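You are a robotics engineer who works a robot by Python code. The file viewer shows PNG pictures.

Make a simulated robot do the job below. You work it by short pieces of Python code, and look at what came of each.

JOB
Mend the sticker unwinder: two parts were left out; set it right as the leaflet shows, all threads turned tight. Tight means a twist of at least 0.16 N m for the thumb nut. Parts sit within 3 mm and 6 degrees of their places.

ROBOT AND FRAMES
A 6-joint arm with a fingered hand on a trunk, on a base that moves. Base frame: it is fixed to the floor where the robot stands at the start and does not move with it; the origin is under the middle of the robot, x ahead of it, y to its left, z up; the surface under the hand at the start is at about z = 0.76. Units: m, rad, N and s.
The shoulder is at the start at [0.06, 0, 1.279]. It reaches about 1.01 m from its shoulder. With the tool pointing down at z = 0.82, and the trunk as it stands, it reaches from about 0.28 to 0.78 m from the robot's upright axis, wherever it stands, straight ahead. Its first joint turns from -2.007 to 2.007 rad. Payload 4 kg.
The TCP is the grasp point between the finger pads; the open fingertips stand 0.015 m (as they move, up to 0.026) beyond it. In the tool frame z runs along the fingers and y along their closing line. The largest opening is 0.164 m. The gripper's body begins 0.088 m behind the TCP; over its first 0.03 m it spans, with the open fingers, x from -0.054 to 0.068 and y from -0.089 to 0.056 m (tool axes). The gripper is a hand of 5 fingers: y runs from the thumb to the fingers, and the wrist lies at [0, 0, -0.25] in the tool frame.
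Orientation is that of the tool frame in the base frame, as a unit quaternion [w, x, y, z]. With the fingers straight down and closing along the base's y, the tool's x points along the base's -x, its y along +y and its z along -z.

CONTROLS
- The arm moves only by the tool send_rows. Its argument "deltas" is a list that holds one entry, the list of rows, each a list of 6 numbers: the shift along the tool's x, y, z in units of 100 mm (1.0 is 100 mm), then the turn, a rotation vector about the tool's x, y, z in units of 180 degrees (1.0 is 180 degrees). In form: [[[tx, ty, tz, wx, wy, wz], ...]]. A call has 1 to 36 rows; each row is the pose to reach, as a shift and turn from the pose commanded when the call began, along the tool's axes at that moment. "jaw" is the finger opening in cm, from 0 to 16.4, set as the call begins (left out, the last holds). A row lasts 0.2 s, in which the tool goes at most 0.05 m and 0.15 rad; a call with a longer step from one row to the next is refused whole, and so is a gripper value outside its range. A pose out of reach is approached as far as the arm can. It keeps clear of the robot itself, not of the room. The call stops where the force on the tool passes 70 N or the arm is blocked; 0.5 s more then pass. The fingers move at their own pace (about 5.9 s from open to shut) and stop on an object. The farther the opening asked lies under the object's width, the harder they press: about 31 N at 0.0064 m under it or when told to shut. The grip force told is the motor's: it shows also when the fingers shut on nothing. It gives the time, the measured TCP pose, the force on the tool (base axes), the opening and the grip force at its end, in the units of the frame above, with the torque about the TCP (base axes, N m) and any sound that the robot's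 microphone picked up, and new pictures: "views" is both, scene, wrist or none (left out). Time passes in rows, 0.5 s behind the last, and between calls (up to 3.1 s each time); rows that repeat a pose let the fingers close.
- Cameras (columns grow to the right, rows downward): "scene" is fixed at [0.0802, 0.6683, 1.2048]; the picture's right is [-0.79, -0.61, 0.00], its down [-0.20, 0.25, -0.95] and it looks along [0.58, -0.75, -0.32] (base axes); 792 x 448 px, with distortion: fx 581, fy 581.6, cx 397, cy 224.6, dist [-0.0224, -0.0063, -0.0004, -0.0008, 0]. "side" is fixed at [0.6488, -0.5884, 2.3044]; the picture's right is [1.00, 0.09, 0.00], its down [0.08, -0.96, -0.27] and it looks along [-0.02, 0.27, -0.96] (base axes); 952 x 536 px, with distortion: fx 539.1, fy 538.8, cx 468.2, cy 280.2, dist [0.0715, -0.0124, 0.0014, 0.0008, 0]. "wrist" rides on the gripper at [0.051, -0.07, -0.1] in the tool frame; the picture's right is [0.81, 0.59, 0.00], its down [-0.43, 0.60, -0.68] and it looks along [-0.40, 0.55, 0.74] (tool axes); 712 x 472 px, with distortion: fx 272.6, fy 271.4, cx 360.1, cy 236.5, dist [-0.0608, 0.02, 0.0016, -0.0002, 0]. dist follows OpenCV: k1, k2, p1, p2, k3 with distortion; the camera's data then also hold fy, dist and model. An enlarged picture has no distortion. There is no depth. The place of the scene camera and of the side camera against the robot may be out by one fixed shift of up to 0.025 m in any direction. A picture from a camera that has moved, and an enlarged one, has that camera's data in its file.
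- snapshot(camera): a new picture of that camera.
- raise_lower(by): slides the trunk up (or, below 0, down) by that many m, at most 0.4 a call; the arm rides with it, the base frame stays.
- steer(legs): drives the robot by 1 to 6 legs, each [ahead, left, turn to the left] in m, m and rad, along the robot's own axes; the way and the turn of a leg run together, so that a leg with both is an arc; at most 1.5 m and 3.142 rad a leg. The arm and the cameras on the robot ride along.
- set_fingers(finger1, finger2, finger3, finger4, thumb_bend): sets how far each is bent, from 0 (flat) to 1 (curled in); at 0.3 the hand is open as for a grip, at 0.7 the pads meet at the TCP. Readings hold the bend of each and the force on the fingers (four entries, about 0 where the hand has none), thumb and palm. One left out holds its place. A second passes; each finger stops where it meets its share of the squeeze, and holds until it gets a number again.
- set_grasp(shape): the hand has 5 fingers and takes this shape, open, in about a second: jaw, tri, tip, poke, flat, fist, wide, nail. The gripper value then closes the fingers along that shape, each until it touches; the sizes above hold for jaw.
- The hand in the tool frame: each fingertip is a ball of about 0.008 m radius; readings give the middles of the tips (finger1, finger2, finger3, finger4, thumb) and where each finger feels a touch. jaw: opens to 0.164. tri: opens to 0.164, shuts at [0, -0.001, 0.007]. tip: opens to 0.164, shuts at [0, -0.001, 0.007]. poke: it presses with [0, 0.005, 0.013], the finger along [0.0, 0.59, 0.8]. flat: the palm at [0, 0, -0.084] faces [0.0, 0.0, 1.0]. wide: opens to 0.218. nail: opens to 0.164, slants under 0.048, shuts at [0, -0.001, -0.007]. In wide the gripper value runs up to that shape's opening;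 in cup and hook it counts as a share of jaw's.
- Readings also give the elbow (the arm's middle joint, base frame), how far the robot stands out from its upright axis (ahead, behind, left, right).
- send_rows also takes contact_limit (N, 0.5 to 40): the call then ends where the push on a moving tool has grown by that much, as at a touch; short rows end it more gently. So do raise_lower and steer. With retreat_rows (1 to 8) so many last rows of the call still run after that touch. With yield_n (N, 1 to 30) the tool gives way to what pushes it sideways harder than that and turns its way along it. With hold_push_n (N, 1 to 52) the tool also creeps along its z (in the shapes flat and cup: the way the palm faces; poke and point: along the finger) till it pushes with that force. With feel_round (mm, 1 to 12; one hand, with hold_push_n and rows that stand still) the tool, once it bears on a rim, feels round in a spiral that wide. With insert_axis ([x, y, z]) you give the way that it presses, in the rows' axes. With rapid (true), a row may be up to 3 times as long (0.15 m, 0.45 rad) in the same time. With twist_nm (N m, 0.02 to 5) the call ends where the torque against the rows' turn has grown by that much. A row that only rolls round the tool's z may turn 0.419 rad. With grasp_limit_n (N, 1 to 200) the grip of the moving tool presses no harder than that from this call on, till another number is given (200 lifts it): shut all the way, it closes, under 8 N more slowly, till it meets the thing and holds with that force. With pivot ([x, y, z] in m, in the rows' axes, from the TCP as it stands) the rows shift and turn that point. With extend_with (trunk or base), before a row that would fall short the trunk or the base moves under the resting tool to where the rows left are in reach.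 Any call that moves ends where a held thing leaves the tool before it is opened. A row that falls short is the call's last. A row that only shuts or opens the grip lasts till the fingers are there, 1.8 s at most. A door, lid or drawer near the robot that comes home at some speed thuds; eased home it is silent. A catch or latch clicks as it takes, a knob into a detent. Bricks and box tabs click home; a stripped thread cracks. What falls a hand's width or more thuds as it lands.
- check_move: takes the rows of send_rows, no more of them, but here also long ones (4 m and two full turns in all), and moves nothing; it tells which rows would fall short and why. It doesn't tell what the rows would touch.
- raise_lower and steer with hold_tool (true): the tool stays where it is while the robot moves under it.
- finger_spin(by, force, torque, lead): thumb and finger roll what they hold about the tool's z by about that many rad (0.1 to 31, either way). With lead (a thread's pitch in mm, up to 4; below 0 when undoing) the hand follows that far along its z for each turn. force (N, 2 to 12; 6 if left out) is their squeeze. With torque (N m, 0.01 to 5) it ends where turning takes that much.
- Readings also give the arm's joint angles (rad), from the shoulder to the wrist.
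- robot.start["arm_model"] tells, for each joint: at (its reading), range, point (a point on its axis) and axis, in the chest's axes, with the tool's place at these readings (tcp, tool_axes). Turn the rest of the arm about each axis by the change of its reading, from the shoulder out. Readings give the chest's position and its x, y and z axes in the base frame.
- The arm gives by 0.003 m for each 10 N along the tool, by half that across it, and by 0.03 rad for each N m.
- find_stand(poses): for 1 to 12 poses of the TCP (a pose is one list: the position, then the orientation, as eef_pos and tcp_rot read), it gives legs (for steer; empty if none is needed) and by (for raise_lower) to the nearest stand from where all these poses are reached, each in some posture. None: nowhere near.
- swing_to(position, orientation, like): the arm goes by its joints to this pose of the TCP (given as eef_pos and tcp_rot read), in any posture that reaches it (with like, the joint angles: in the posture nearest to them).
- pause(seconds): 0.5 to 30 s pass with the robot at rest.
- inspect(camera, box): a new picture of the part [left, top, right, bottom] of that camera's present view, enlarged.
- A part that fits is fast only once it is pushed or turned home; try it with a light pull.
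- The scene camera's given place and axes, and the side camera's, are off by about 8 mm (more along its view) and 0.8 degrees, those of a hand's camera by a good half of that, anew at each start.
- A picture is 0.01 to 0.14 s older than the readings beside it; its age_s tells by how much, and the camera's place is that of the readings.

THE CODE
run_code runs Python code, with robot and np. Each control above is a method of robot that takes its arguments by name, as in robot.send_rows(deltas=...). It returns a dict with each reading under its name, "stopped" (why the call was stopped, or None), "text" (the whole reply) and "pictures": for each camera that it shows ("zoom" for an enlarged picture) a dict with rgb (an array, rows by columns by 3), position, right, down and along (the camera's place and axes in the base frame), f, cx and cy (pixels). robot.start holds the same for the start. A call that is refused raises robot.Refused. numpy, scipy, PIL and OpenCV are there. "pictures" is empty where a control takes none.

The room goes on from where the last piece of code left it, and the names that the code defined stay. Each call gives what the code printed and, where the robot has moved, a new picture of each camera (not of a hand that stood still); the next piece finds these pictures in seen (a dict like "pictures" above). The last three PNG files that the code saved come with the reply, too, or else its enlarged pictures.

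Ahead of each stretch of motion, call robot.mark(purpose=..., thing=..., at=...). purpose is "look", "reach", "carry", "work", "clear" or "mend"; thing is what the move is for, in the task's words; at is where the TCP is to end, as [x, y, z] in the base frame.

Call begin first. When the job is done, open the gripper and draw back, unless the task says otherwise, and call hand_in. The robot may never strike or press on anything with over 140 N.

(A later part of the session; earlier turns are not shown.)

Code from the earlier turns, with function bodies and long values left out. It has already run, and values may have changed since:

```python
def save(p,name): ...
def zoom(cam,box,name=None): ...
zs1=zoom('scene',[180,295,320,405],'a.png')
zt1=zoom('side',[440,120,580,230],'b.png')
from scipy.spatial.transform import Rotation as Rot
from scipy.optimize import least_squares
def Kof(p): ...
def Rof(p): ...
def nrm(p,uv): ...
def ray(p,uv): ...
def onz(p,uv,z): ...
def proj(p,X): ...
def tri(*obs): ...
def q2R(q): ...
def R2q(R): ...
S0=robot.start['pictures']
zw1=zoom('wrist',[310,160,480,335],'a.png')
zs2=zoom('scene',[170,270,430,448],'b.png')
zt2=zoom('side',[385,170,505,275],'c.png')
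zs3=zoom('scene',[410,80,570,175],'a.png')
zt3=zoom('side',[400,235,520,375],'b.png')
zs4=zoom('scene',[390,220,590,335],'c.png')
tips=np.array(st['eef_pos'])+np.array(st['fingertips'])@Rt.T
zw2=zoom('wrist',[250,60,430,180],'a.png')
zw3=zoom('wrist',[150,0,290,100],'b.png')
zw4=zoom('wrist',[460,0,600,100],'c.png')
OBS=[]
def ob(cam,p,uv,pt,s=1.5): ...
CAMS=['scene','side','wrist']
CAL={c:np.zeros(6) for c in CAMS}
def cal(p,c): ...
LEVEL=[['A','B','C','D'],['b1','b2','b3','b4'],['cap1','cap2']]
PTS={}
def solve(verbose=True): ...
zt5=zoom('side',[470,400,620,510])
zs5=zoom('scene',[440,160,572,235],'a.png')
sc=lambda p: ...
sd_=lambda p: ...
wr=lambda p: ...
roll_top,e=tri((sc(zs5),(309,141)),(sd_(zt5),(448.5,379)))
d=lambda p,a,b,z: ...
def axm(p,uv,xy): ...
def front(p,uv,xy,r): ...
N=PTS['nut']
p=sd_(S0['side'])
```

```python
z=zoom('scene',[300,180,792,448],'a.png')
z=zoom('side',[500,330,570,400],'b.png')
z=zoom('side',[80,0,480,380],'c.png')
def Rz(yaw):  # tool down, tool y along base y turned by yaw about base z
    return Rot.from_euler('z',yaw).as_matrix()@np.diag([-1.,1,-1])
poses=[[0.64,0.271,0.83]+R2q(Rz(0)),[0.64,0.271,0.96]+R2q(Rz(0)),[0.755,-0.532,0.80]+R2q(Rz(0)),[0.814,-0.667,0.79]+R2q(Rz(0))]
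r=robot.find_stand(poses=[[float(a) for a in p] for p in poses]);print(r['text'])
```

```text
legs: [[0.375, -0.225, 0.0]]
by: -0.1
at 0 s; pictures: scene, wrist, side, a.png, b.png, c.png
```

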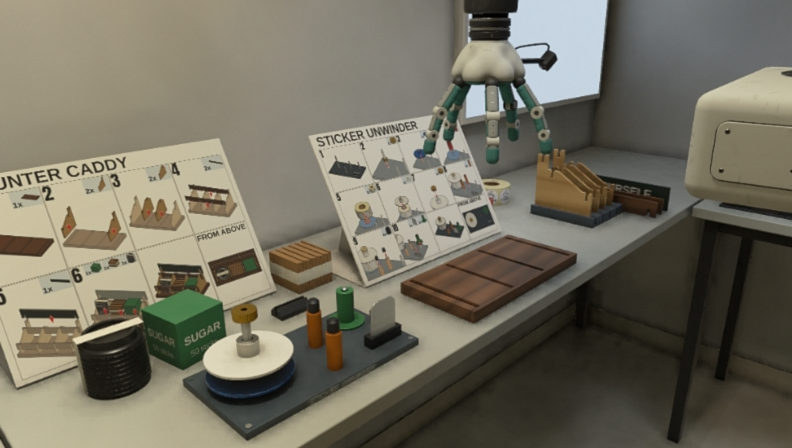

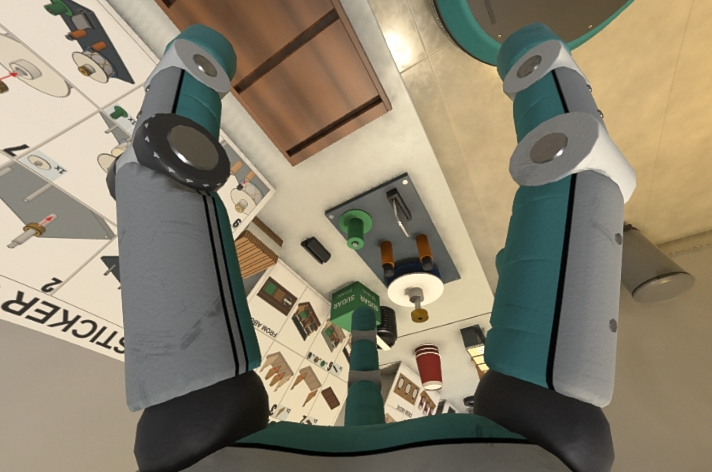

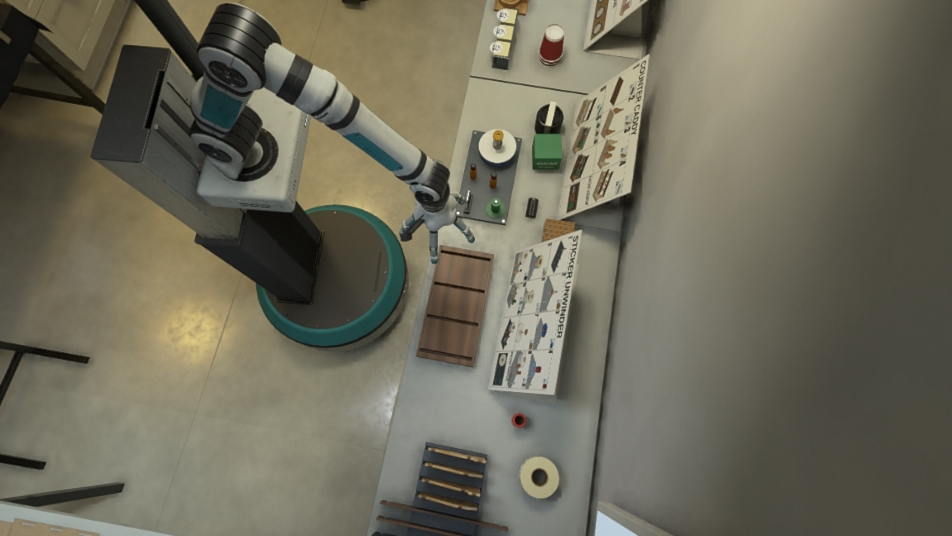

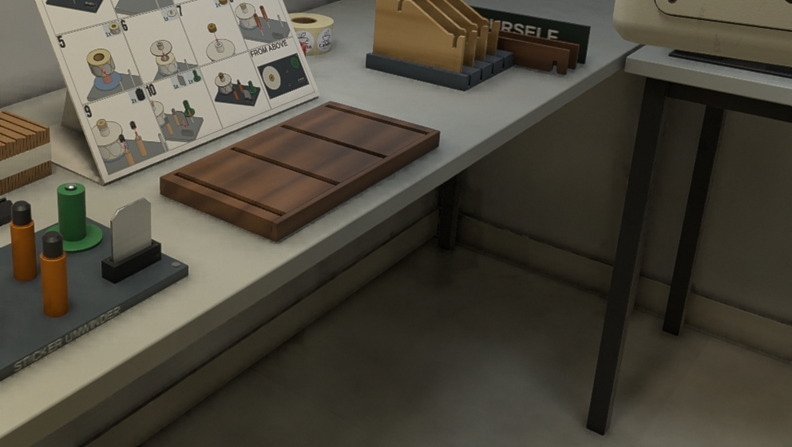

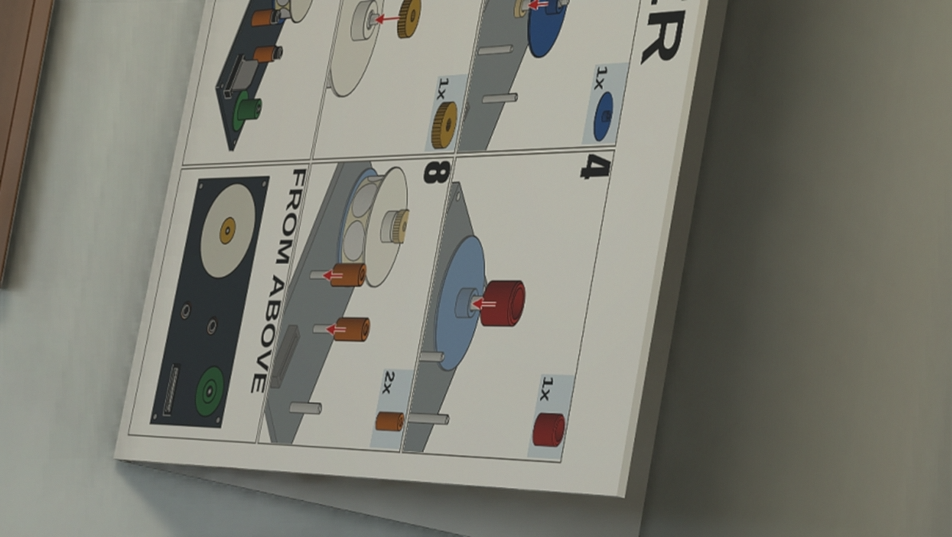

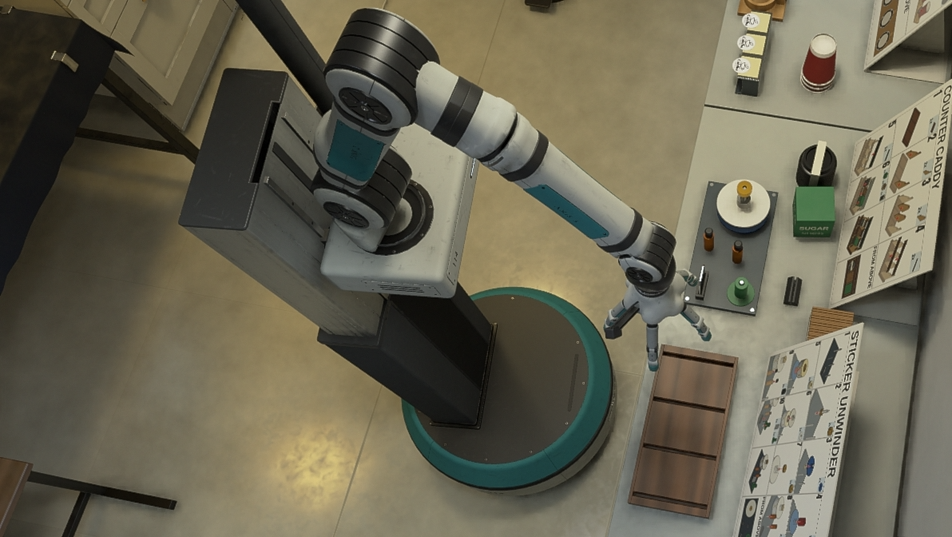

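```python
LAST={}
def show(r,full=False):
    global LAST
    LAST=r
    if full: print(r['text']); return r
    print('t',r['time_s'],'stopped:',r['stopped'])
    for k in ('eef_pos','tcp_rot','ft_force','wrist_torque','width','gripper_force','finger forces','fingertips'): print('  ',k,r.get(k))
    for k in r:
        if k not in robot.start and k!='pictures': print('  +',k,r[k])
    return r
robot.mark(purpose='reach',thing='thumb nut',at=[0.64,0.271,0.93])
r=show(robot.steer(legs=[[0.18,-0.296,0.0]],hold_tool=True),True)
```

```text
time_s: 7.7
eef_pos: [0.517, -0.0956, 1.0515]
tcp_rot: [-0.001, -0.001, 1.0, -0.001]
ft_force: [-0.9, 0.3, -0.5]
wrist_torque: [0.02, -0.01, -0.01]
width: 0.164
gripper_force: 0.1
shape: jaw
bend: [0.3, 0.3, 0.3, 0.3, 0.3]
finger forces: [0.0, 0.0, 0.0, 0.0, 0.0, 0.1]
fingertips: [[0.0846, -0.0275, 0.0064], [0.0532, 0.073, 0.0075], [-0.0532, 0.0726, 0.007], [-0.0847, -0.0284, 0.0064], [-0.0011, -0.0895, 0.007]]
joint angles: [-0.642, 0.141, 0.0, 2.438, 0.0, 0.562, -0.929]
elbow: [0.3165, -0.2441, 1.6238]
trunk travel left (down, up): [-0.807, 0.183]
robot x, y, heading: [0.1847, -0.2996, -0.001]
stands out: [0.427, 0.34, 0.312, 0.311]
chest position: [0.1865, -0.2969, 1.279]
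chest axes: [[1.0, 0.0016, -0.0005], [-0.0016, 1.0, -0.0016], [0.0005, 0.0016, 1.0]]
at 8 s; pictures: scene, wrist, side
```

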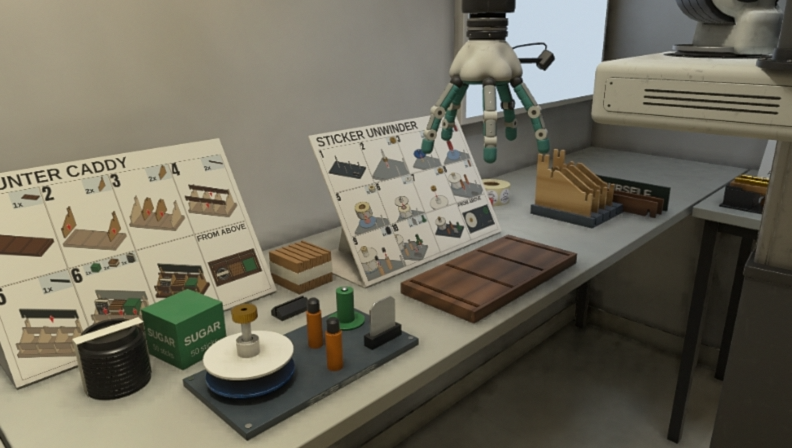

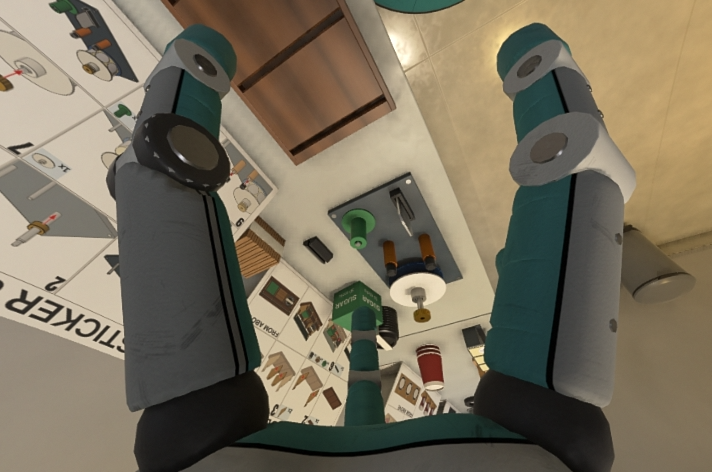

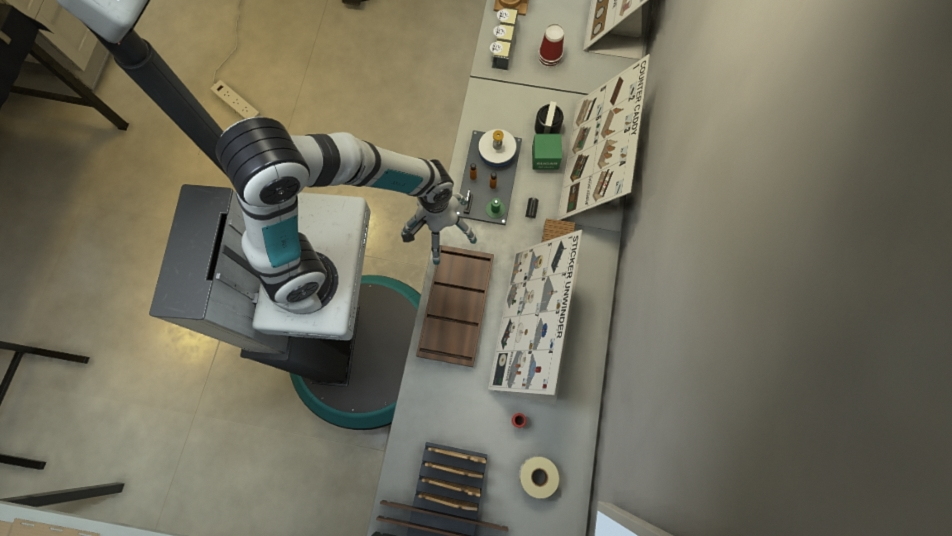

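```python
from scipy.spatial.transform import Slerp
CMD=dict(p=np.array(LAST['eef_pos']),R=q2R(LAST['tcp_rot']))
def resync():
    CMD['p']=np.array(LAST['eef_pos']);CMD['R']=q2R(LAST['tcp_rot'])
def rows_of(poses):
    p0,R0=CMD['p'],CMD['R']
    return [[float(a) for a in list(R0.T@(p-p0)*10)+list(Rot.from_matrix(R0.T@R).as_rotvec()/np.pi)] for p,R in poses]
def plan(wps,R1=None,v=0.04,acc=0.012,blend=0.04,vend=None):
    """rounded polyline from the commanded pose; v = m per row"""
    P=[CMD['p']]+[np.array(w,float) for w in wps]
    pts=[P[0]]
    for i in range(1,len(P)-1):
        a,b,c=P[i-1],P[i],P[i+1]
        la,lc=np.linalg.norm(b-a),np.linalg.norm(c-b)
        bl=blend[i-1] if np.ndim(blend) else blend
        ra=min(bl,la*(1 if i==1 else .5));rc=min(bl,lc*(1 if i==len(P)-2 else .5))
        s=b+(a-b)/la*ra;e=b+(c-b)/lc*rc
        for t in np.linspace(0,1,15): pts.append((1-t)**2*s+2*t*(1-t)*b+t*t*e)
    pts.append(P[-1]);pts=np.array(pts)
    s=np.r_[0,np.cumsum(np.linalg.norm(np.diff(pts,axis=0),axis=1))];L=s[-1]
    R0=CMD['R'];R1=R0 if R1 is None else R1
    ang=Rot.from_matrix(R0.T@R1).magnitude()
    n=1
    while True:
        w=np.array([min(v,acc*(i+1),acc*(n-i)) for i in range(n)])
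        if w.sum()>=L and ang*w.max()/w.sum()<0.14: break
        n+=1
    f=np.cumsum(w)/w.sum()
    sl=Slerp([0,1],Rot.from_matrix([R0,R1]))
    return [(np.array([np.interp(x*L,s,pts[:,k]) for k in range(3)]),sl(min(x,1)).as_matrix()) for x in f]
def run(poses,full=False,**kw):
    assert len(poses)<=36,len(poses)
    r=robot.send_rows(deltas=[rows_of(poses)],**kw)
    show(r,full)
    if r['stopped'] or any(k in kw for k in('hold_push_n','yield_n')): resync()
    else:
        CMD['p'],CMD['R']=poses[-1][0].copy(),poses[-1][1].copy()
        print('   err',np.array(r['eef_pos'])-CMD['p'],Rot.from_matrix(q2R(r['tcp_rot'])@CMD['R'].T).as_rotvec())
    return r
def hold(n): return [(CMD['p'].copy(),CMD['R'].copy())]*n
def tipsw(r=None):
    r=r or LAST
    return np.array(r['eef_pos'])+np.array(r['fingertips'])@q2R(r['tcp_rot']).T
YAW=-0.11
ps=plan([[0.6396,0.271,0.945]],Rz(YAW))
print(len(ps),robot.check_move(deltas=[rows_of(ps)])['text'])
robot.mark(purpose='reach',thing='thumb nut',at=[0.64,0.271,0.887])
show(robot.set_grasp(shape='tip'))
r=run(ps,jaw=5.2)
```

```text
13 every row is in reach
fingertips at the last pose, as now bent (base frame): [[0.55, 0.252, 0.938], [0.593, 0.348, 0.939], [0.699, 0.337, 0.939], [0.719, 0.233, 0.939], [0.628, 0.181, 0.938]]
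t 8.6 stopped: None
   eef_pos [0.5173, -0.0959, 1.0515]
   tcp_rot [-0.001, -0.001, 1.0, -0.001]
   ft_force [-0.5, -0.5, 0.4]
   wrist_torque [-0.01, -0.02, 0.0]
   width 0.164
   gripper_force 0.0
   finger forces [0.0, 0.0, 0.0, 0.1, 0.0, 0.0]
   fingertips [[0.108, -0.0352, -0.0076], [0.0532, 0.073, 0.0075], [-0.0532, 0.0726, 0.007], [-0.1072, -0.0341, -0.0065], [-0.0011, -0.0895, 0.007]]
t 12.5 stopped: None
   eef_pos [0.6358, 0.2715, 0.9451]
   tcp_rot [0.002, 0.054, 0.999, -0.001]
   ft_force [0.1, 0.2, 0.1]
   wrist_torque [0.02, 0.0, 0.04]
   width 0.0518
   gripper_force 0.1
   finger forces [0.1, 0.0, 0.0, 0.0, 0.1, 0.0]
   fingertips [[0.1082, -0.0353, -0.0064], [0.0202, 0.0261, 0.0061], [-0.0198, 0.0267, 0.006], [-0.108, -0.0345, -0.0064], [0.0001, -0.0333, 0.0067]]
  + joints allow a turn about the tool's z of [3.491, -2.443]
   err [-0.0038  0.0005  0.0001] [-0.0022 -0.0039  0.002 ]
at 12 s; pictures: scene, wrist, side
```

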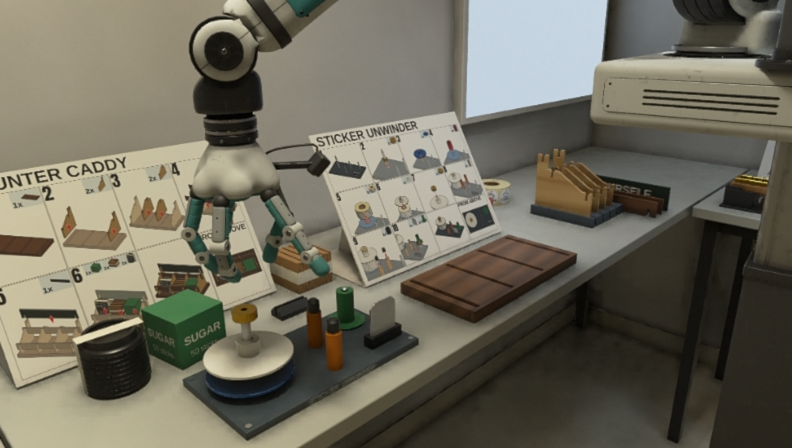

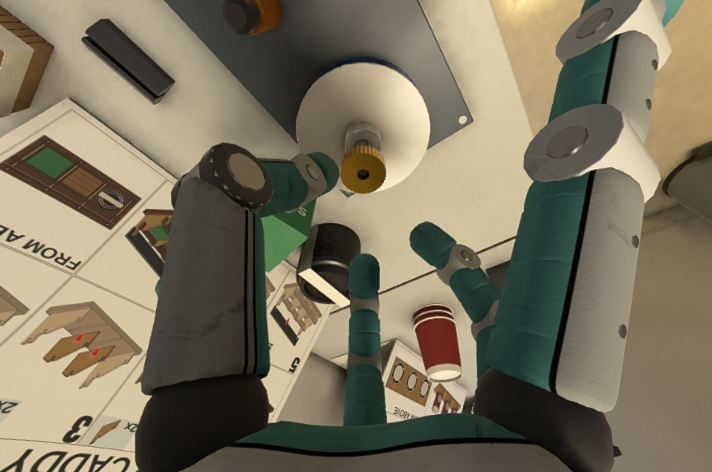

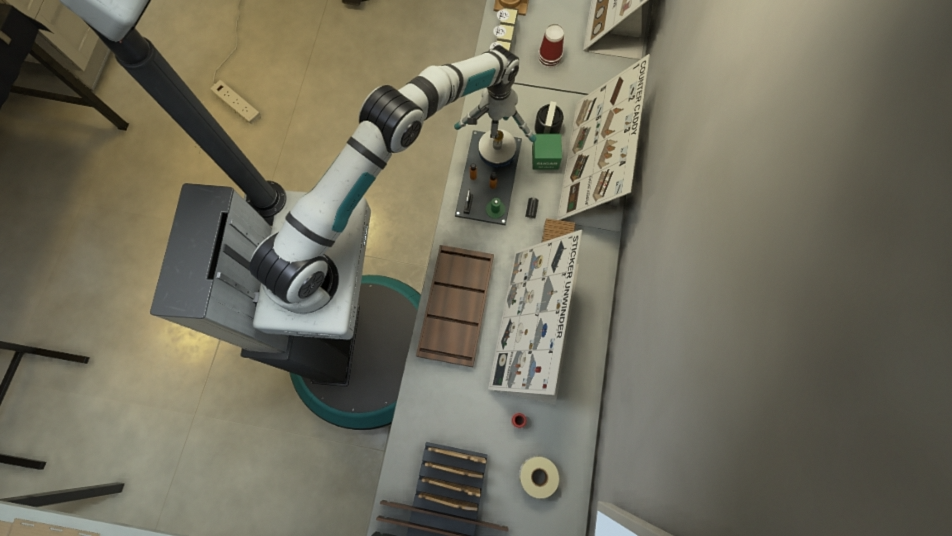

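```python
r1=robot.snapshot(camera='wrist');print(r1['text'])
w5=zoom('wrist',[270,45,490,205],'a.png')
s6=zoom('scene',[165,185,345,335],'b.png')
t6=zoom('side',[440,85,560,175],'c.png')
print(proj(wr(w5),PTS['nut']),proj(wr(w5),PTS['A']))
T=tipsw();print(T);print(proj(sc(s6),T));print(proj(sd_(t6),T))
```

```text
taken
[[294.864  361.4391]] [[588.9124 205.7856]]
[[0.5244 0.2481 0.9511]
 [0.6186 0.2996 0.9389]
 [0.6584 0.2959 0.9391]
 [0.7394 0.2256 0.952 ]
 [0.6321 0.2384 0.9385]]
[[583.7989 259.2408]
 [322.909  272.35  ]
 [270.6232 244.966 ]
 [293.1003 130.7367]
 [423.5652 218.4268]]
[[221.6369 236.911 ]
 [430.1783 169.2705]
 [513.6212 181.5914]
 [679.968  310.9068]
 [449.3936 285.916 ]]
at 12 s; pictures: a.png, b.png, c.png
```

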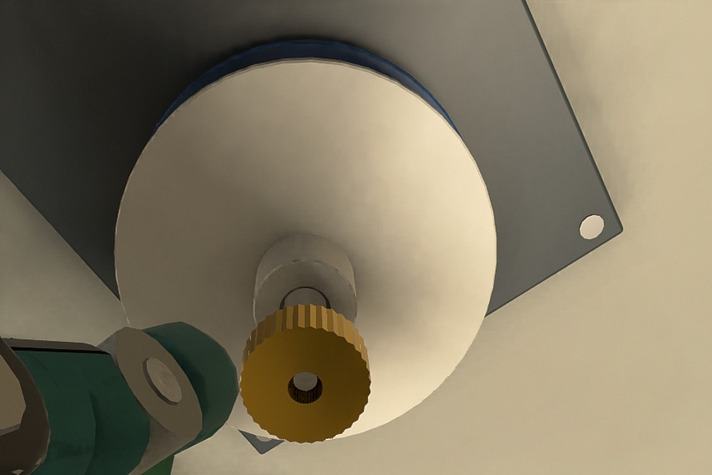

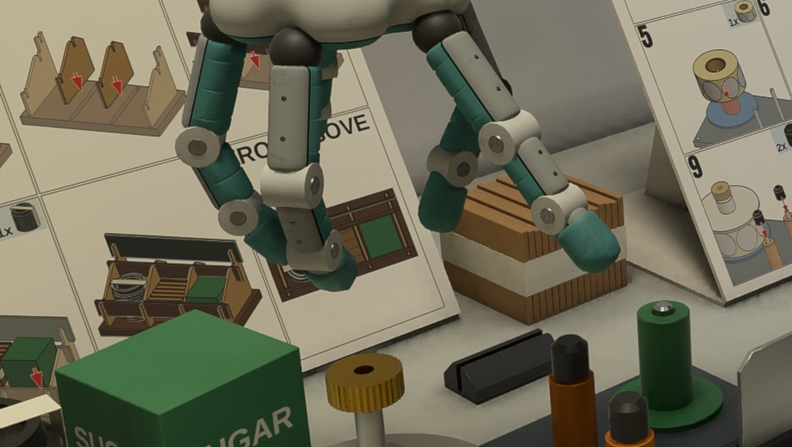

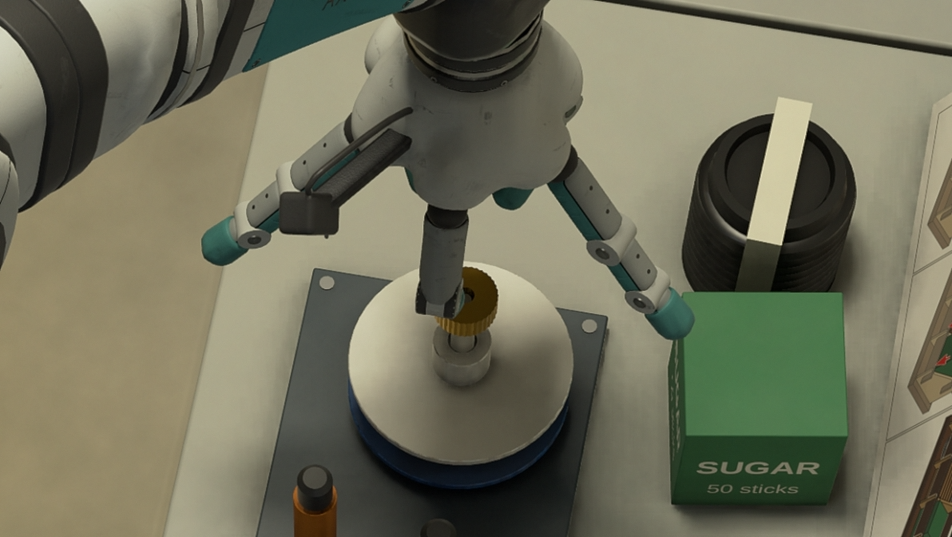

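```python
w6=zoom('wrist',[270,135,490,300],'a.png')
s7=zoom('scene',[400,105,532,180],'b.png')
t7=zoom('side',[470,365,600,440],'c.png')
print(proj(wr(w6),T))
```

```text
[[1124.9196 -513.2536]
 [ 481.1084  285.6492]
 [ 307.3158  371.9553]
 [-237.7308  426.7252]
 [ 186.2523  108.0292]]
at 12 s; pictures: a.png, b.png, c.png
```

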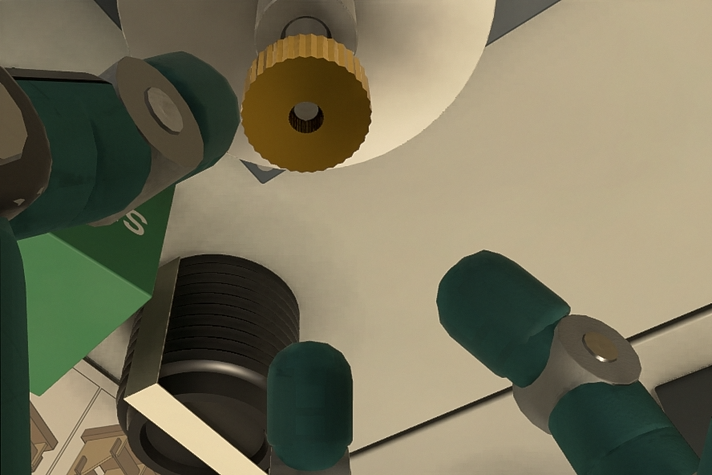

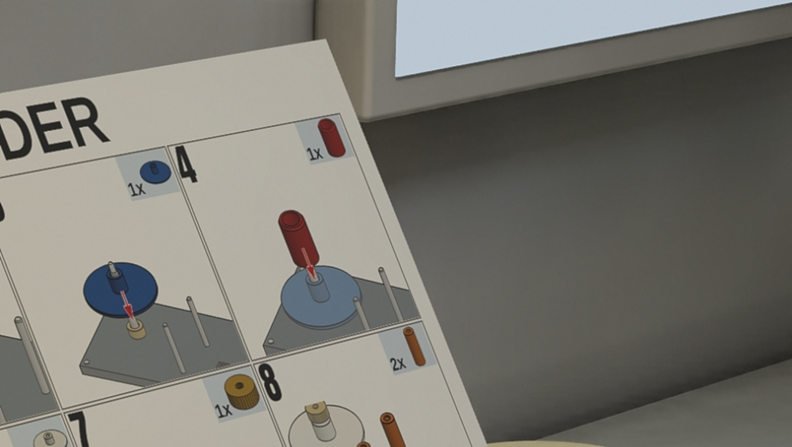

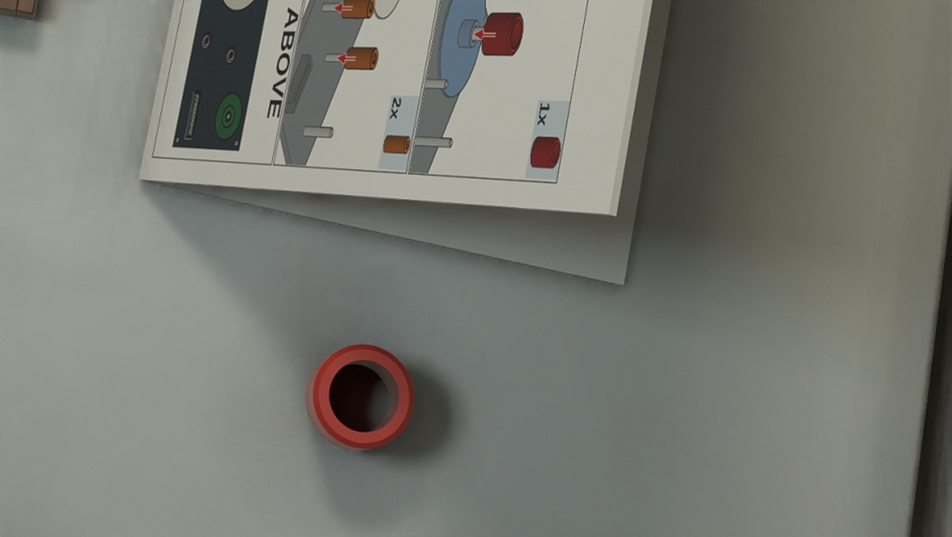

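```python
# regroup: robot-related observations carry a pose group with its own small error
O2=[]
for (c,p,m,pt,s) in OBS:
    g='g0' if (c=='wrist' or not isinstance(pt,str)) else None
    O2.append([c,p,m,pt,s,g])
GRP={'g0':(np.array(robot.start['eef_pos']),np.array([.004,.004,.0015,.003,.003,.005]))}
def grp(name,r=None):
    r=r or LAST; GRP[name]=(np.array(r['eef_pos']),np.array([.0005,.0005,.0005,.002,.002,.002]))
def ob(c,p,uv,pt,s=1.5,g=None): O2.append([c,{k:v for k,v in p.items() if k!='rgb'},nrm(p,uv),pt,s/p['f'],g])
grp('g1')
for uv,n in [((305.5,387.5),'nut'),((591.5,227),'A'),((263,435),'B')]: ob('wrist',w5,uv,n,1.0 if n!='B' else 3,'g1')
for uv,i in [((596,249),0),((333,266),1),((439,210),4)]: ob('scene',s6,uv,T[i],2.5,'g1')
for uv,i in [((219,247),0),((677,321),3),((511,192),2)]: ob('side',t6,uv,T[i],2.5,'g1')
for uv,i in [((483,295),1),((310,382),2),((187,108),4)]: ob('wrist',w6,uv,T[i],4,'g1')
ob('scene',s7,(326,39),'leafTR',1.2);ob('side',t7,(617,216),'leafTR',1.2)
ob('scene',zs5,(309,141),'roll',1.2);ob('side',zt5,(448.5,379),'roll',1.2)
def solve(verbose=True,only=None):
    names=sorted({o[3] for o in O2 if isinstance(o[3],str)});gs=list(GRP)
    Rs=[Rof(o[1]) for o in O2]
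    x0=[CAL[c] for c in CAMS]+[np.zeros(6) for g in gs];k0=18+6*len(gs)
    for n in names:
        A=np.zeros((3,3));b=np.zeros(3)
        for o,R in zip(O2,Rs):
            if isinstance(o[3],str) and o[3]==n:
                v=R@o[2];v/=np.linalg.norm(v);P=np.eye(3)-np.outer(v,v);A+=P;b+=P@o[1]['position']
        x0.append(np.linalg.solve(A,b))
    x0=np.concatenate(x0)
    def res(x):
        C={c:x[6*i:6*i+6] for i,c in enumerate(CAMS)};P={n:x[k0+3*i:k0+3+3*i] for i,n in enumerate(names)}
        G={g:x[18+6*i:24+6*i] for i,g in enumerate(gs)}
        CR={c:Rot.from_rotvec(C[c][3:]).as_matrix() for c in CAMS};GR={g:Rot.from_rotvec(G[g][3:]).as_matrix() for g in gs}
        r=[]
        for (c,p,m,pt,s,g),R in zip(O2,Rs):
            X=P[pt] if isinstance(pt,str) else pt
            if g:
                o=GRP[g][0]
                if c=='wrist' and isinstance(pt,str): X=GR[g].T@(X-o-G[g][:3])+o
                elif c!='wrist' and not isinstance(pt,str): X=GR[g]@(X-o)+o+G[g][:3]
            Xc=CR[c].T@(R.T@(X-p['position'])-C[c][:3])
            r+=list((Xc[:2]/Xc[2]-m[:2])/s)
        for c in CAMS: r+=list(C[c][:3]/(0.003 if c=='wrist' else 0.015))+list(C[c][3:]/(0.006 if c=='wrist' else 0.012))
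        for g in gs: r+=list(G[g]/GRP[g][1])
        for L in LEVEL:
            z=np.array([P[n][2] for n in L]); r+=list((z-z.mean())/0.0003)
        return np.array(r)
    s=least_squares(res,x0,loss='soft_l1',x_scale=0.01)
    sd=np.sqrt(np.diag(np.linalg.inv(s.jac.T@s.jac)))
    for i,c in enumerate(CAMS):
        CAL[c]=s.x[6*i:6*i+6]; print(c,CAL[c],sd[6*i:6*i+6])
    for i,g in enumerate(gs): print(g,s.x[18+6*i:24+6*i])
    for i,n in enumerate(names):
        PTS[n]=s.x[k0+3*i:k0+3+3*i]
        if only is None or n in only: print(n,PTS[n],sd[k0+3*i:k0+3+3*i])
    r=res(s.x)[:2*len(O2)].reshape(-1,2)
    print('rms',np.sqrt((r**2).mean()),[(i,O2[i][0],O2[i][3] if isinstance(O2[i][3],str) else 'fix',r[i].round(1)) for i in range(len(O2)) if abs(r[i]).max()>2])
solve()
print('wrist only',onz(wr(w5),(305.5,387.5),PTS['nut'][2]))
```

```text
scene [ 0.0016 -0.006  -0.0091 -0.0016 -0.013   0.0084] [0.0031 0.0023 0.0034 0.0027 0.004  0.0026]
side [-0.0099 -0.0076  0.0147  0.005  -0.0077  0.0022] [0.0065 0.0058 0.0065 0.0037 0.004  0.004 ]
wrist [-0.0007 -0.0034  0.0007 -0.0015 -0.0009 -0.002 ] [0.0007 0.0008 0.001  0.0034 0.0041 0.0037]
g0 [ 0.0011  0.005  -0.0006  0.0017 -0.003  -0.0011]
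g1 [-0.     -0.0001  0.0001 -0.0005  0.0012  0.0001]
A [0.5678 0.3406 0.7739] [0.001  0.001  0.0013]
B [0.7077 0.3258 0.7738] [0.0012 0.0011 0.0013]
C [0.5391 0.0635 0.7738] [0.0013 0.0013 0.0013]
D [0.6786 0.0487 0.7738] [0.0015 0.0013 0.0013]
G [0.6516 0.0841 0.8316] [0.0012 0.0012 0.0013]
b1 [ 0.496  -0.0475  0.7858] [0.0016 0.0016 0.0014]
b2 [ 0.6569 -0.0634  0.7857] [0.0017 0.0015 0.0014]
b3 [ 0.6237 -0.3969  0.7858] [0.0029 0.0029 0.0014]
b4 [ 0.4627 -0.3813  0.7858] [0.0029 0.0029 0.0014]
cap1 [0.5746 0.1879 0.8473] [0.001  0.001  0.0011]
cap2 [0.6374 0.1634 0.8473] [0.001  0.001  0.0011]
leafTR [ 0.817  -0.4732  1.0258] [0.0032 0.0031 0.0018]
nut [0.6417 0.2771 0.8769] [0.0008 0.0008 0.001 ]
roll [ 0.8168 -0.6634  0.8124] [0.004  0.004  0.0024]
rms 0.6029750475451192 [(31, 'wrist', 'cap2', array([-0. ,  2.6])), (46, 'scene', 'fix', array([ 2.3, -0.2])), (53, 'wrist', 'fix', array([-0.1,  2.3]))]
wrist only [0.6418 0.2772 0.8769]
at 12 s; pictures: none, as the robot has not moved
```

```python
resync()
N=PTS['nut'].copy()
robot.mark(purpose='reach',thing='thumb nut',at=[float(N[0]),float(N[1]),0.8795])
r=run(plan([[N[0],N[1],0.915],[N[0],N[1],0.8795]],Rz(YAW),v=0.02,acc=0.006,blend=0.015),jaw=4.2)
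w8=zoom('wrist',[280,160,460,300],'a.png')
s8=zoom('scene',[180,275,312,350],'b.png')
T=tipsw();print(T);print(proj(wr(w8),N),proj(sc(s8),T))
```

```text
t 14.3 stopped: None
   eef_pos [0.6436, 0.2761, 0.8786]
   tcp_rot [-0.003, 0.057, 0.998, 0.001]
   ft_force [0.9, 0.1, -0.9]
   wrist_torque [-0.01, 0.02, 0.0]
   width 0.0414
   gripper_force 0.0
   finger forces [0.1, 0.0, 0.0, 0.0, 0.0, 0.1]
   fingertips [[0.112, -0.0358, -0.0102], [0.0179, 0.0228, 0.0069], [-0.017, 0.0231, 0.0069], [-0.1121, -0.0357, -0.0101], [-0.0003, -0.029, 0.0075]]
  + joints allow a turn about the tool's z of [3.491, -2.443]
   err [ 0.0019 -0.001  -0.0009] [ 0.0023  0.0059 -0.0041]
[[0.5283 0.2533 0.8894]
 [0.6284 0.3008 0.8718]
 [0.6631 0.2971 0.8716]
 [0.751  0.2278 0.888 ]
 [0.6406 0.2473 0.8711]]
[[342.1878 240.3184]] [[835.643  260.5833]
 [333.5467 284.8418]
 [247.3007 231.6777]
 [262.7716 -38.5577]
 [500.7558 178.3805]]
at 14 s; pictures: scene, wrist, side, a.png, b.png
```

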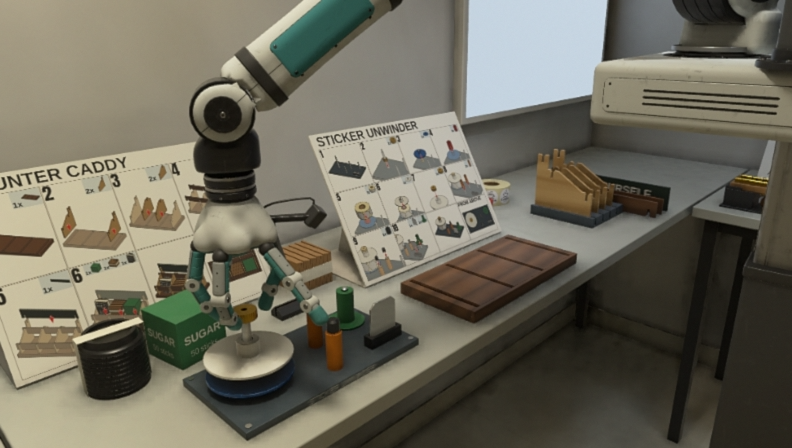

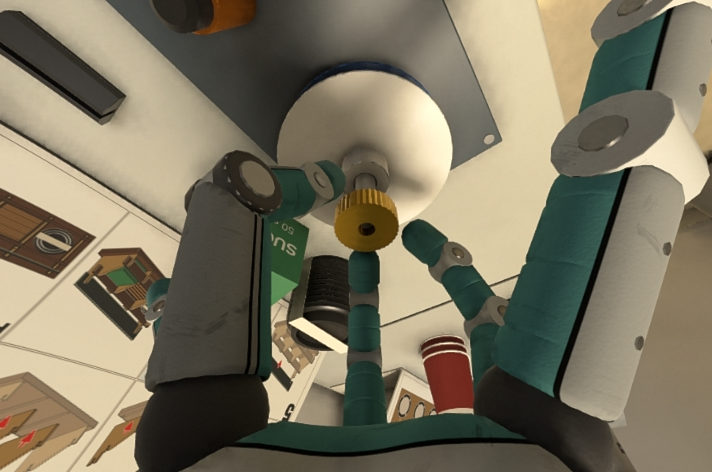

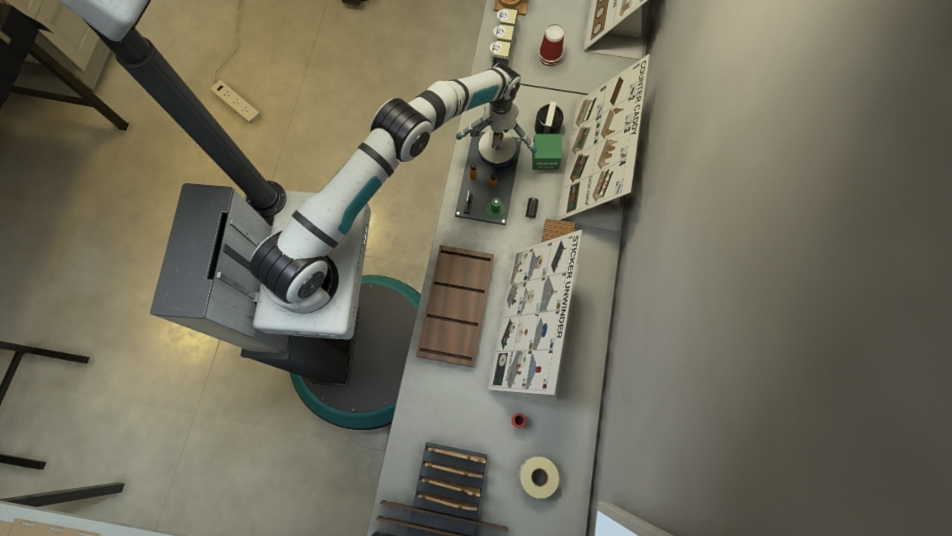

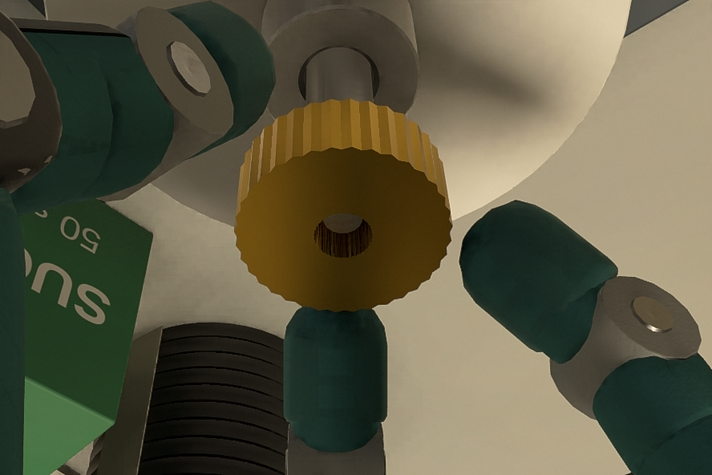

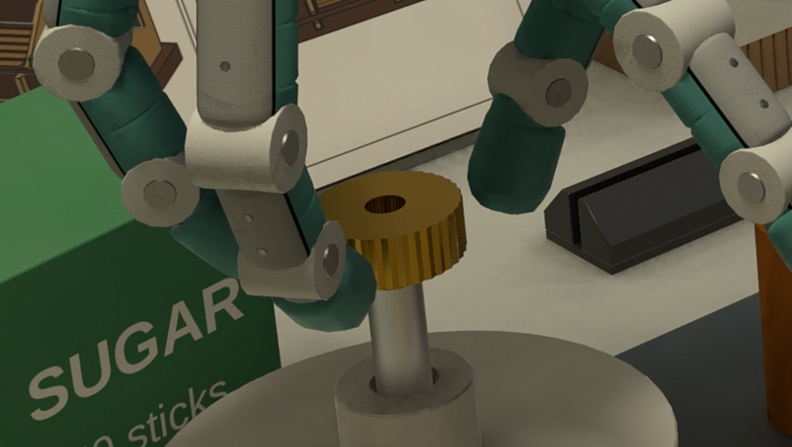

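```python
grp('g2')
ob('wrist',w8,(343,236),'nut',1.2,'g2')
ob('wrist',seen['wrist'],(489,139),'A',0.7,'g2')
for uv,i in [((510,250),1),((335,350),2)]: ob('wrist',w8,uv,T[i],5,'g2')
for uv,i in [((333,287),1),((508,175),4)]: ob('scene',s8,uv,T[i],4,'g2')
solve(only=['nut']);N=PTS['nut'].copy()
def nudge(p,R=None,n=2):
    """rows that move the measured pose onto p,R"""
    d=np.array(p)-np.array(LAST['eef_pos'])
    dR=Rot.from_matrix(R@q2R(LAST['tcp_rot']).T).as_rotvec() if R is not None else np.zeros(3)
    return [(CMD['p']+d*(i+1)/n,Rot.from_rotvec(dR*(i+1)/n).as_matrix()@CMD['R']) for i in range(n)]
r=run(nudge([N[0],N[1],0.8797],Rz(YAW),1),jaw=3.7)
```

```text
scene [ 0.0018 -0.0059 -0.0092 -0.0017 -0.0134  0.0084] [0.0031 0.0023 0.0032 0.0027 0.004  0.0025]
side [-0.01   -0.008   0.0151  0.0048 -0.0075  0.002 ] [0.0064 0.0057 0.0065 0.0036 0.0039 0.004 ]
wrist [-0.0009 -0.0029  0.0008 -0.     -0.0007 -0.001 ] [0.0007 0.0007 0.001  0.0032 0.0039 0.0035]
g0 [ 0.0012  0.0051 -0.0008  0.0019 -0.0031 -0.0004]
g1 [-0.0001 -0.0001 -0.0001 -0.0008  0.0013  0.0002]
g2 [ 0.0001  0.0001  0.0002  0.0001  0.0001 -0.0002]
nut [0.6419 0.2772 0.8766] [0.0006 0.0006 0.0007]
rms 0.6395183957106624 [(31, 'wrist', 'cap2', array([0. , 2.6])), (46, 'scene', 'fix', array([ 2.5, -0.2]))]
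t 15.0 stopped: None
   eef_pos [0.6424, 0.2767, 0.8818]
   tcp_rot [0.002, 0.053, 0.999, 0.0]
   ft_force [0.4, -0.2, -0.5]
   wrist_torque [-0.04, -0.01, 0.0]
   width 0.0382
   gripper_force 7.8
   finger forces [0.1, 1.0, 1.8, 0.1, 2.8, 0.1]
   fingertips [[0.1094, -0.0357, -0.0069], [0.0131, 0.0177, 0.0038], [-0.0137, 0.0184, 0.0047], [-0.11, -0.0345, -0.0074], [-0.0003, -0.0228, 0.0033]]
  + touch [None, [0.0073, 0.0129, 0.0041], [-0.0088, 0.0142, 0.0043], None, [-0.0002, -0.016, 0.0047]]
  + joints allow a turn about the tool's z of [3.491, -2.443]
   err [ 0.0025 -0.0015  0.0012] [ 0.0021  0.0019 -0.0001]
at 15 s; pictures: scene, wrist, side
```

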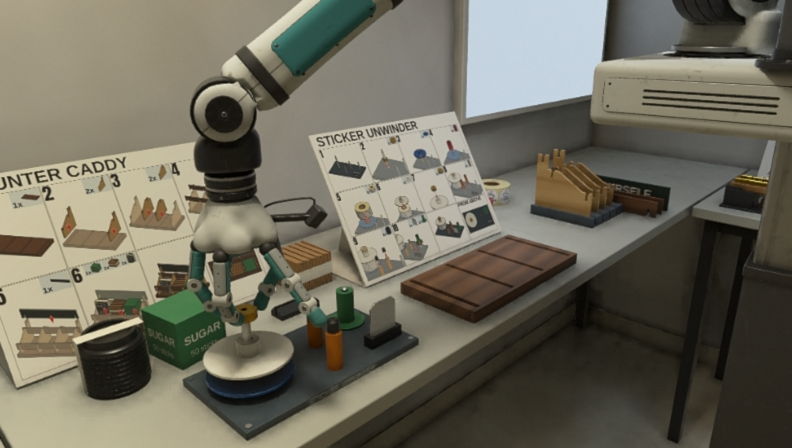

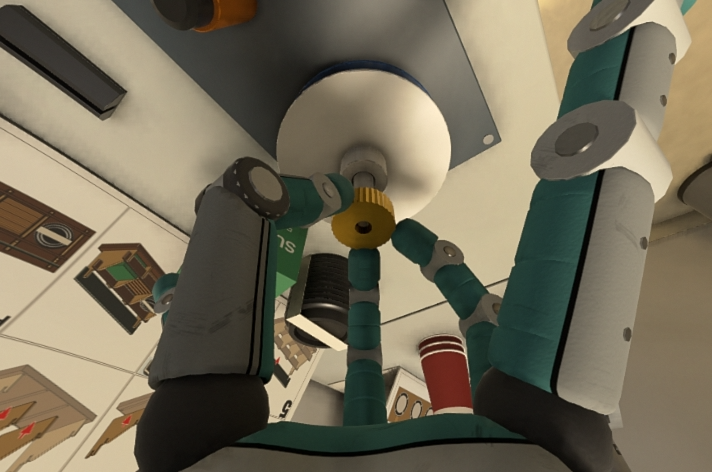

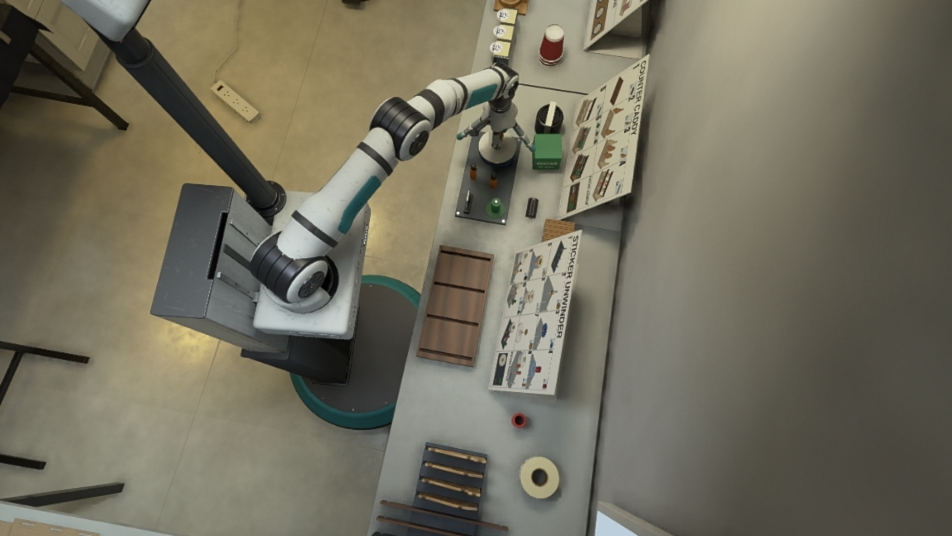

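```python
print(LAST['text'])
w9=zoom('wrist',[280,160,460,300],'a.png')
s9=zoom('scene',[180,275,312,350],'b.png')
T=tipsw();print(T);print(proj(wr(w9),N),proj(sc(s9),T))
rr=robot.snapshot(camera='wrist');print({k:v for k,v in rr.items() if k!='pictures'})
print(w9['position'],rr['pictures']['wrist']['position'],seen['wrist']['position'])
```

```text
time_s: 15.0
eef_pos: [0.6424, 0.2767, 0.8818]
tcp_rot: [0.002, 0.053, 0.999, 0.0]
ft_force: [0.4, -0.2, -0.5]
wrist_torque: [-0.04, -0.01, 0.0]
width: 0.0382
gripper_force: 7.8
shape: tip
bend: [0.08, 0.64, 0.64, 0.08, 0.61]
finger forces: [0.1, 1.0, 1.8, 0.1, 2.8, 0.1]
fingertips: [[0.1094, -0.0357, -0.0069], [0.0131, 0.0177, 0.0038], [-0.0137, 0.0184, 0.0047], [-0.11, -0.0345, -0.0074], [-0.0003, -0.0228, 0.0033]]
touch: [-, [0.0073, 0.0129, 0.0041], [-0.0088, 0.0142, 0.0043], -, [-0.0002, -0.016, 0.0047]]
joint angles: [-0.967, 1.272, 0.0, 0.944, -0.005, 0.92, -0.492]
elbow: [0.4439, -0.0116, 1.3447]
joints allow a turn about the tool's z of: [3.491, -2.443]
trunk travel left (down, up): [-0.807, 0.183]
robot x, y, heading: [0.1847, -0.2996, -0.001]
stands out: [0.575, 0.34, 0.639, 0.311]
chest position: [0.1874, -0.2946, 1.2804]
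chest axes: [[1.0, 0.0015, -0.0013], [-0.0015, 1.0, -0.0032], [0.0013, 0.0032, 1.0]]
[[0.5298 0.2528 0.8883]
 [0.6313 0.2957 0.878 ]
 [0.658  0.2935 0.8772]
 [0.7481 0.2308 0.8896]
 [0.6403 0.254  0.8785]]
[[329.5887 221.9567]] [[832.9361 261.9712]
 [343.0077 244.276 ]
 [273.8348 208.0657]
 [259.7994 -39.0816]
 [474.8232 158.3073]]
{'stopped': None, 'text': 'taken', 'taken': ''}
[0.5844 0.2143 0.9808] [0.5844 0.2143 0.9808] [0.5844 0.2143 0.9808]
at 15 s; pictures: a.png, b.png
```

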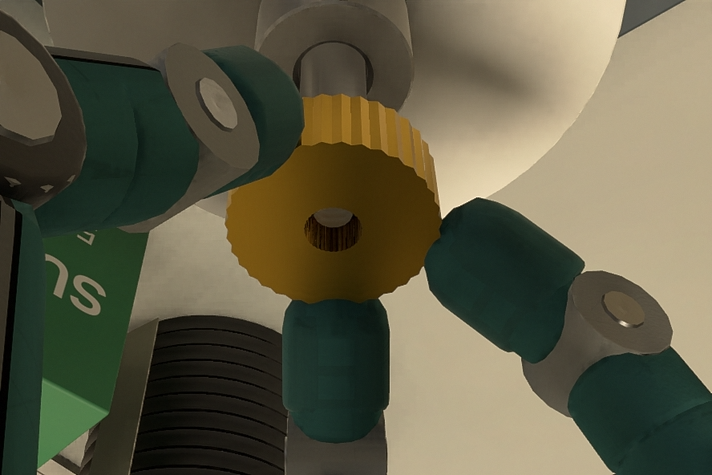

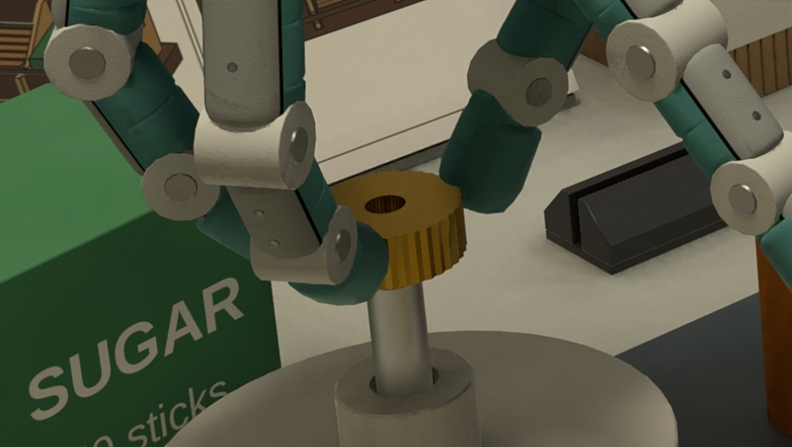

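```python
CMD['p']=CMD['p']+np.array([0.002,-0.00075,0.00005]);CMD['R']=Rot.from_rotvec([0.0017,0.0029,-0.0015]).as_matrix()@CMD['R']
print(CMD['p'])
def run(poses,full=False,gain=0.3,**kw):
    assert len(poses)<=36,len(poses)
    r=robot.send_rows(deltas=[rows_of(poses)],**kw)
    show(r,full)
    if r['stopped'] or any(k in kw for k in('hold_push_n','yield_n')): resync()
    else:
        CMD['p'],CMD['R']=poses[-1][0].copy(),poses[-1][1].copy()
        e=np.array(r['eef_pos'])-CMD['p'];w=Rot.from_matrix(q2R(r['tcp_rot'])@CMD['R'].T).as_rotvec()
        print('   err',e,w)
        CMD['p']=CMD['p']+gain*e;CMD['R']=Rot.from_rotvec(gain*w).as_matrix()@CMD['R']
    return r
def rel(d,n=1): return [(CMD['p']+np.array(d)*(i+1)/n,CMD['R'].copy()) for i in range(n)]
r=run(hold(1)+rel([0,0,-0.0035],1),jaw=4.2)
print(CMD['p'])
robot.mark(purpose='work',thing='thumb nut',at=[float(a) for a in CMD['p']+[0,0,0.008]])
r=show(robot.finger_spin(by=-6.28,force=10,lead=-1.5),True)
s10=zoom('scene',[180,275,312,350],'b.png');w10=zoom('wrist',[280,160,460,300],'a.png')
```

```text
[0.6419 0.2774 0.8806]
t 16.3 stopped: None
   eef_pos [0.6429, 0.2776, 0.8771]
   tcp_rot [0.002, 0.053, 0.999, -0.001]
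   ft_force [0.0, -0.4, 0.5]
   wrist_torque [0.0, -0.03, 0.01]
   width 0.042
   gripper_force 0.1
   finger forces [0.0, 0.0, 0.1, 0.0, 0.0, 0.0]
   fingertips [[0.1121, -0.0375, -0.0103], [0.0163, 0.0223, 0.005], [-0.0158, 0.022, 0.0055], [-0.1116, -0.0372, -0.0099], [-0.0001, -0.0264, 0.0057]]
  + joints allow a turn about the tool's z of [3.491, -2.443]
   err [ 0.001   0.0002 -0.    ] [-0.0016 -0.0009  0.0014]
[0.6422 0.2775 0.8771]
time_s: 54.8
eef_pos: [0.6417, 0.2767, 0.8773]
tcp_rot: [0.0, 0.068, 0.998, -0.005]
ft_force: [0.3, 0.0, -0.1]
mean force: [0.21, 0.05, 0.17]
wrist_torque: [-0.03, 0.0, 0.0]
width: 0.0342
gripper_force: 0.1
shape: tip
bend: [0.09, 0.62, 0.62, 0.1, 0.62]
finger forces: [0.1, 0.0, 0.0, 0.0, 0.1, 0.1]
fingertips: [[0.1091, -0.0351, -0.0072], [0.0157, 0.0212, 0.0069], [-0.0143, 0.0204, 0.0065], [-0.1083, -0.0349, -0.0074], [0.0005, -0.025, 0.0074]]
joint angles: [-0.967, 1.292, 0.0, 0.916, -0.003, 0.941, -0.463]
elbow: [0.4409, -0.0094, 1.3375]
trunk travel left (down, up): [-0.807, 0.183]
robot x, y, heading: [0.1847, -0.2996, -0.001]
stands out: [0.573, 0.34, 0.64, 0.311]
chest position: [0.1873, -0.2946, 1.2805]
chest axes: [[1.0, 0.0016, -0.0013], [-0.0016, 1.0, -0.0032], [0.0013, 0.0032, 1.0]]
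fingers rolled: -6.283
strokes: 5
at 55 s; pictures: scene, wrist, side, b.png, a.png
```

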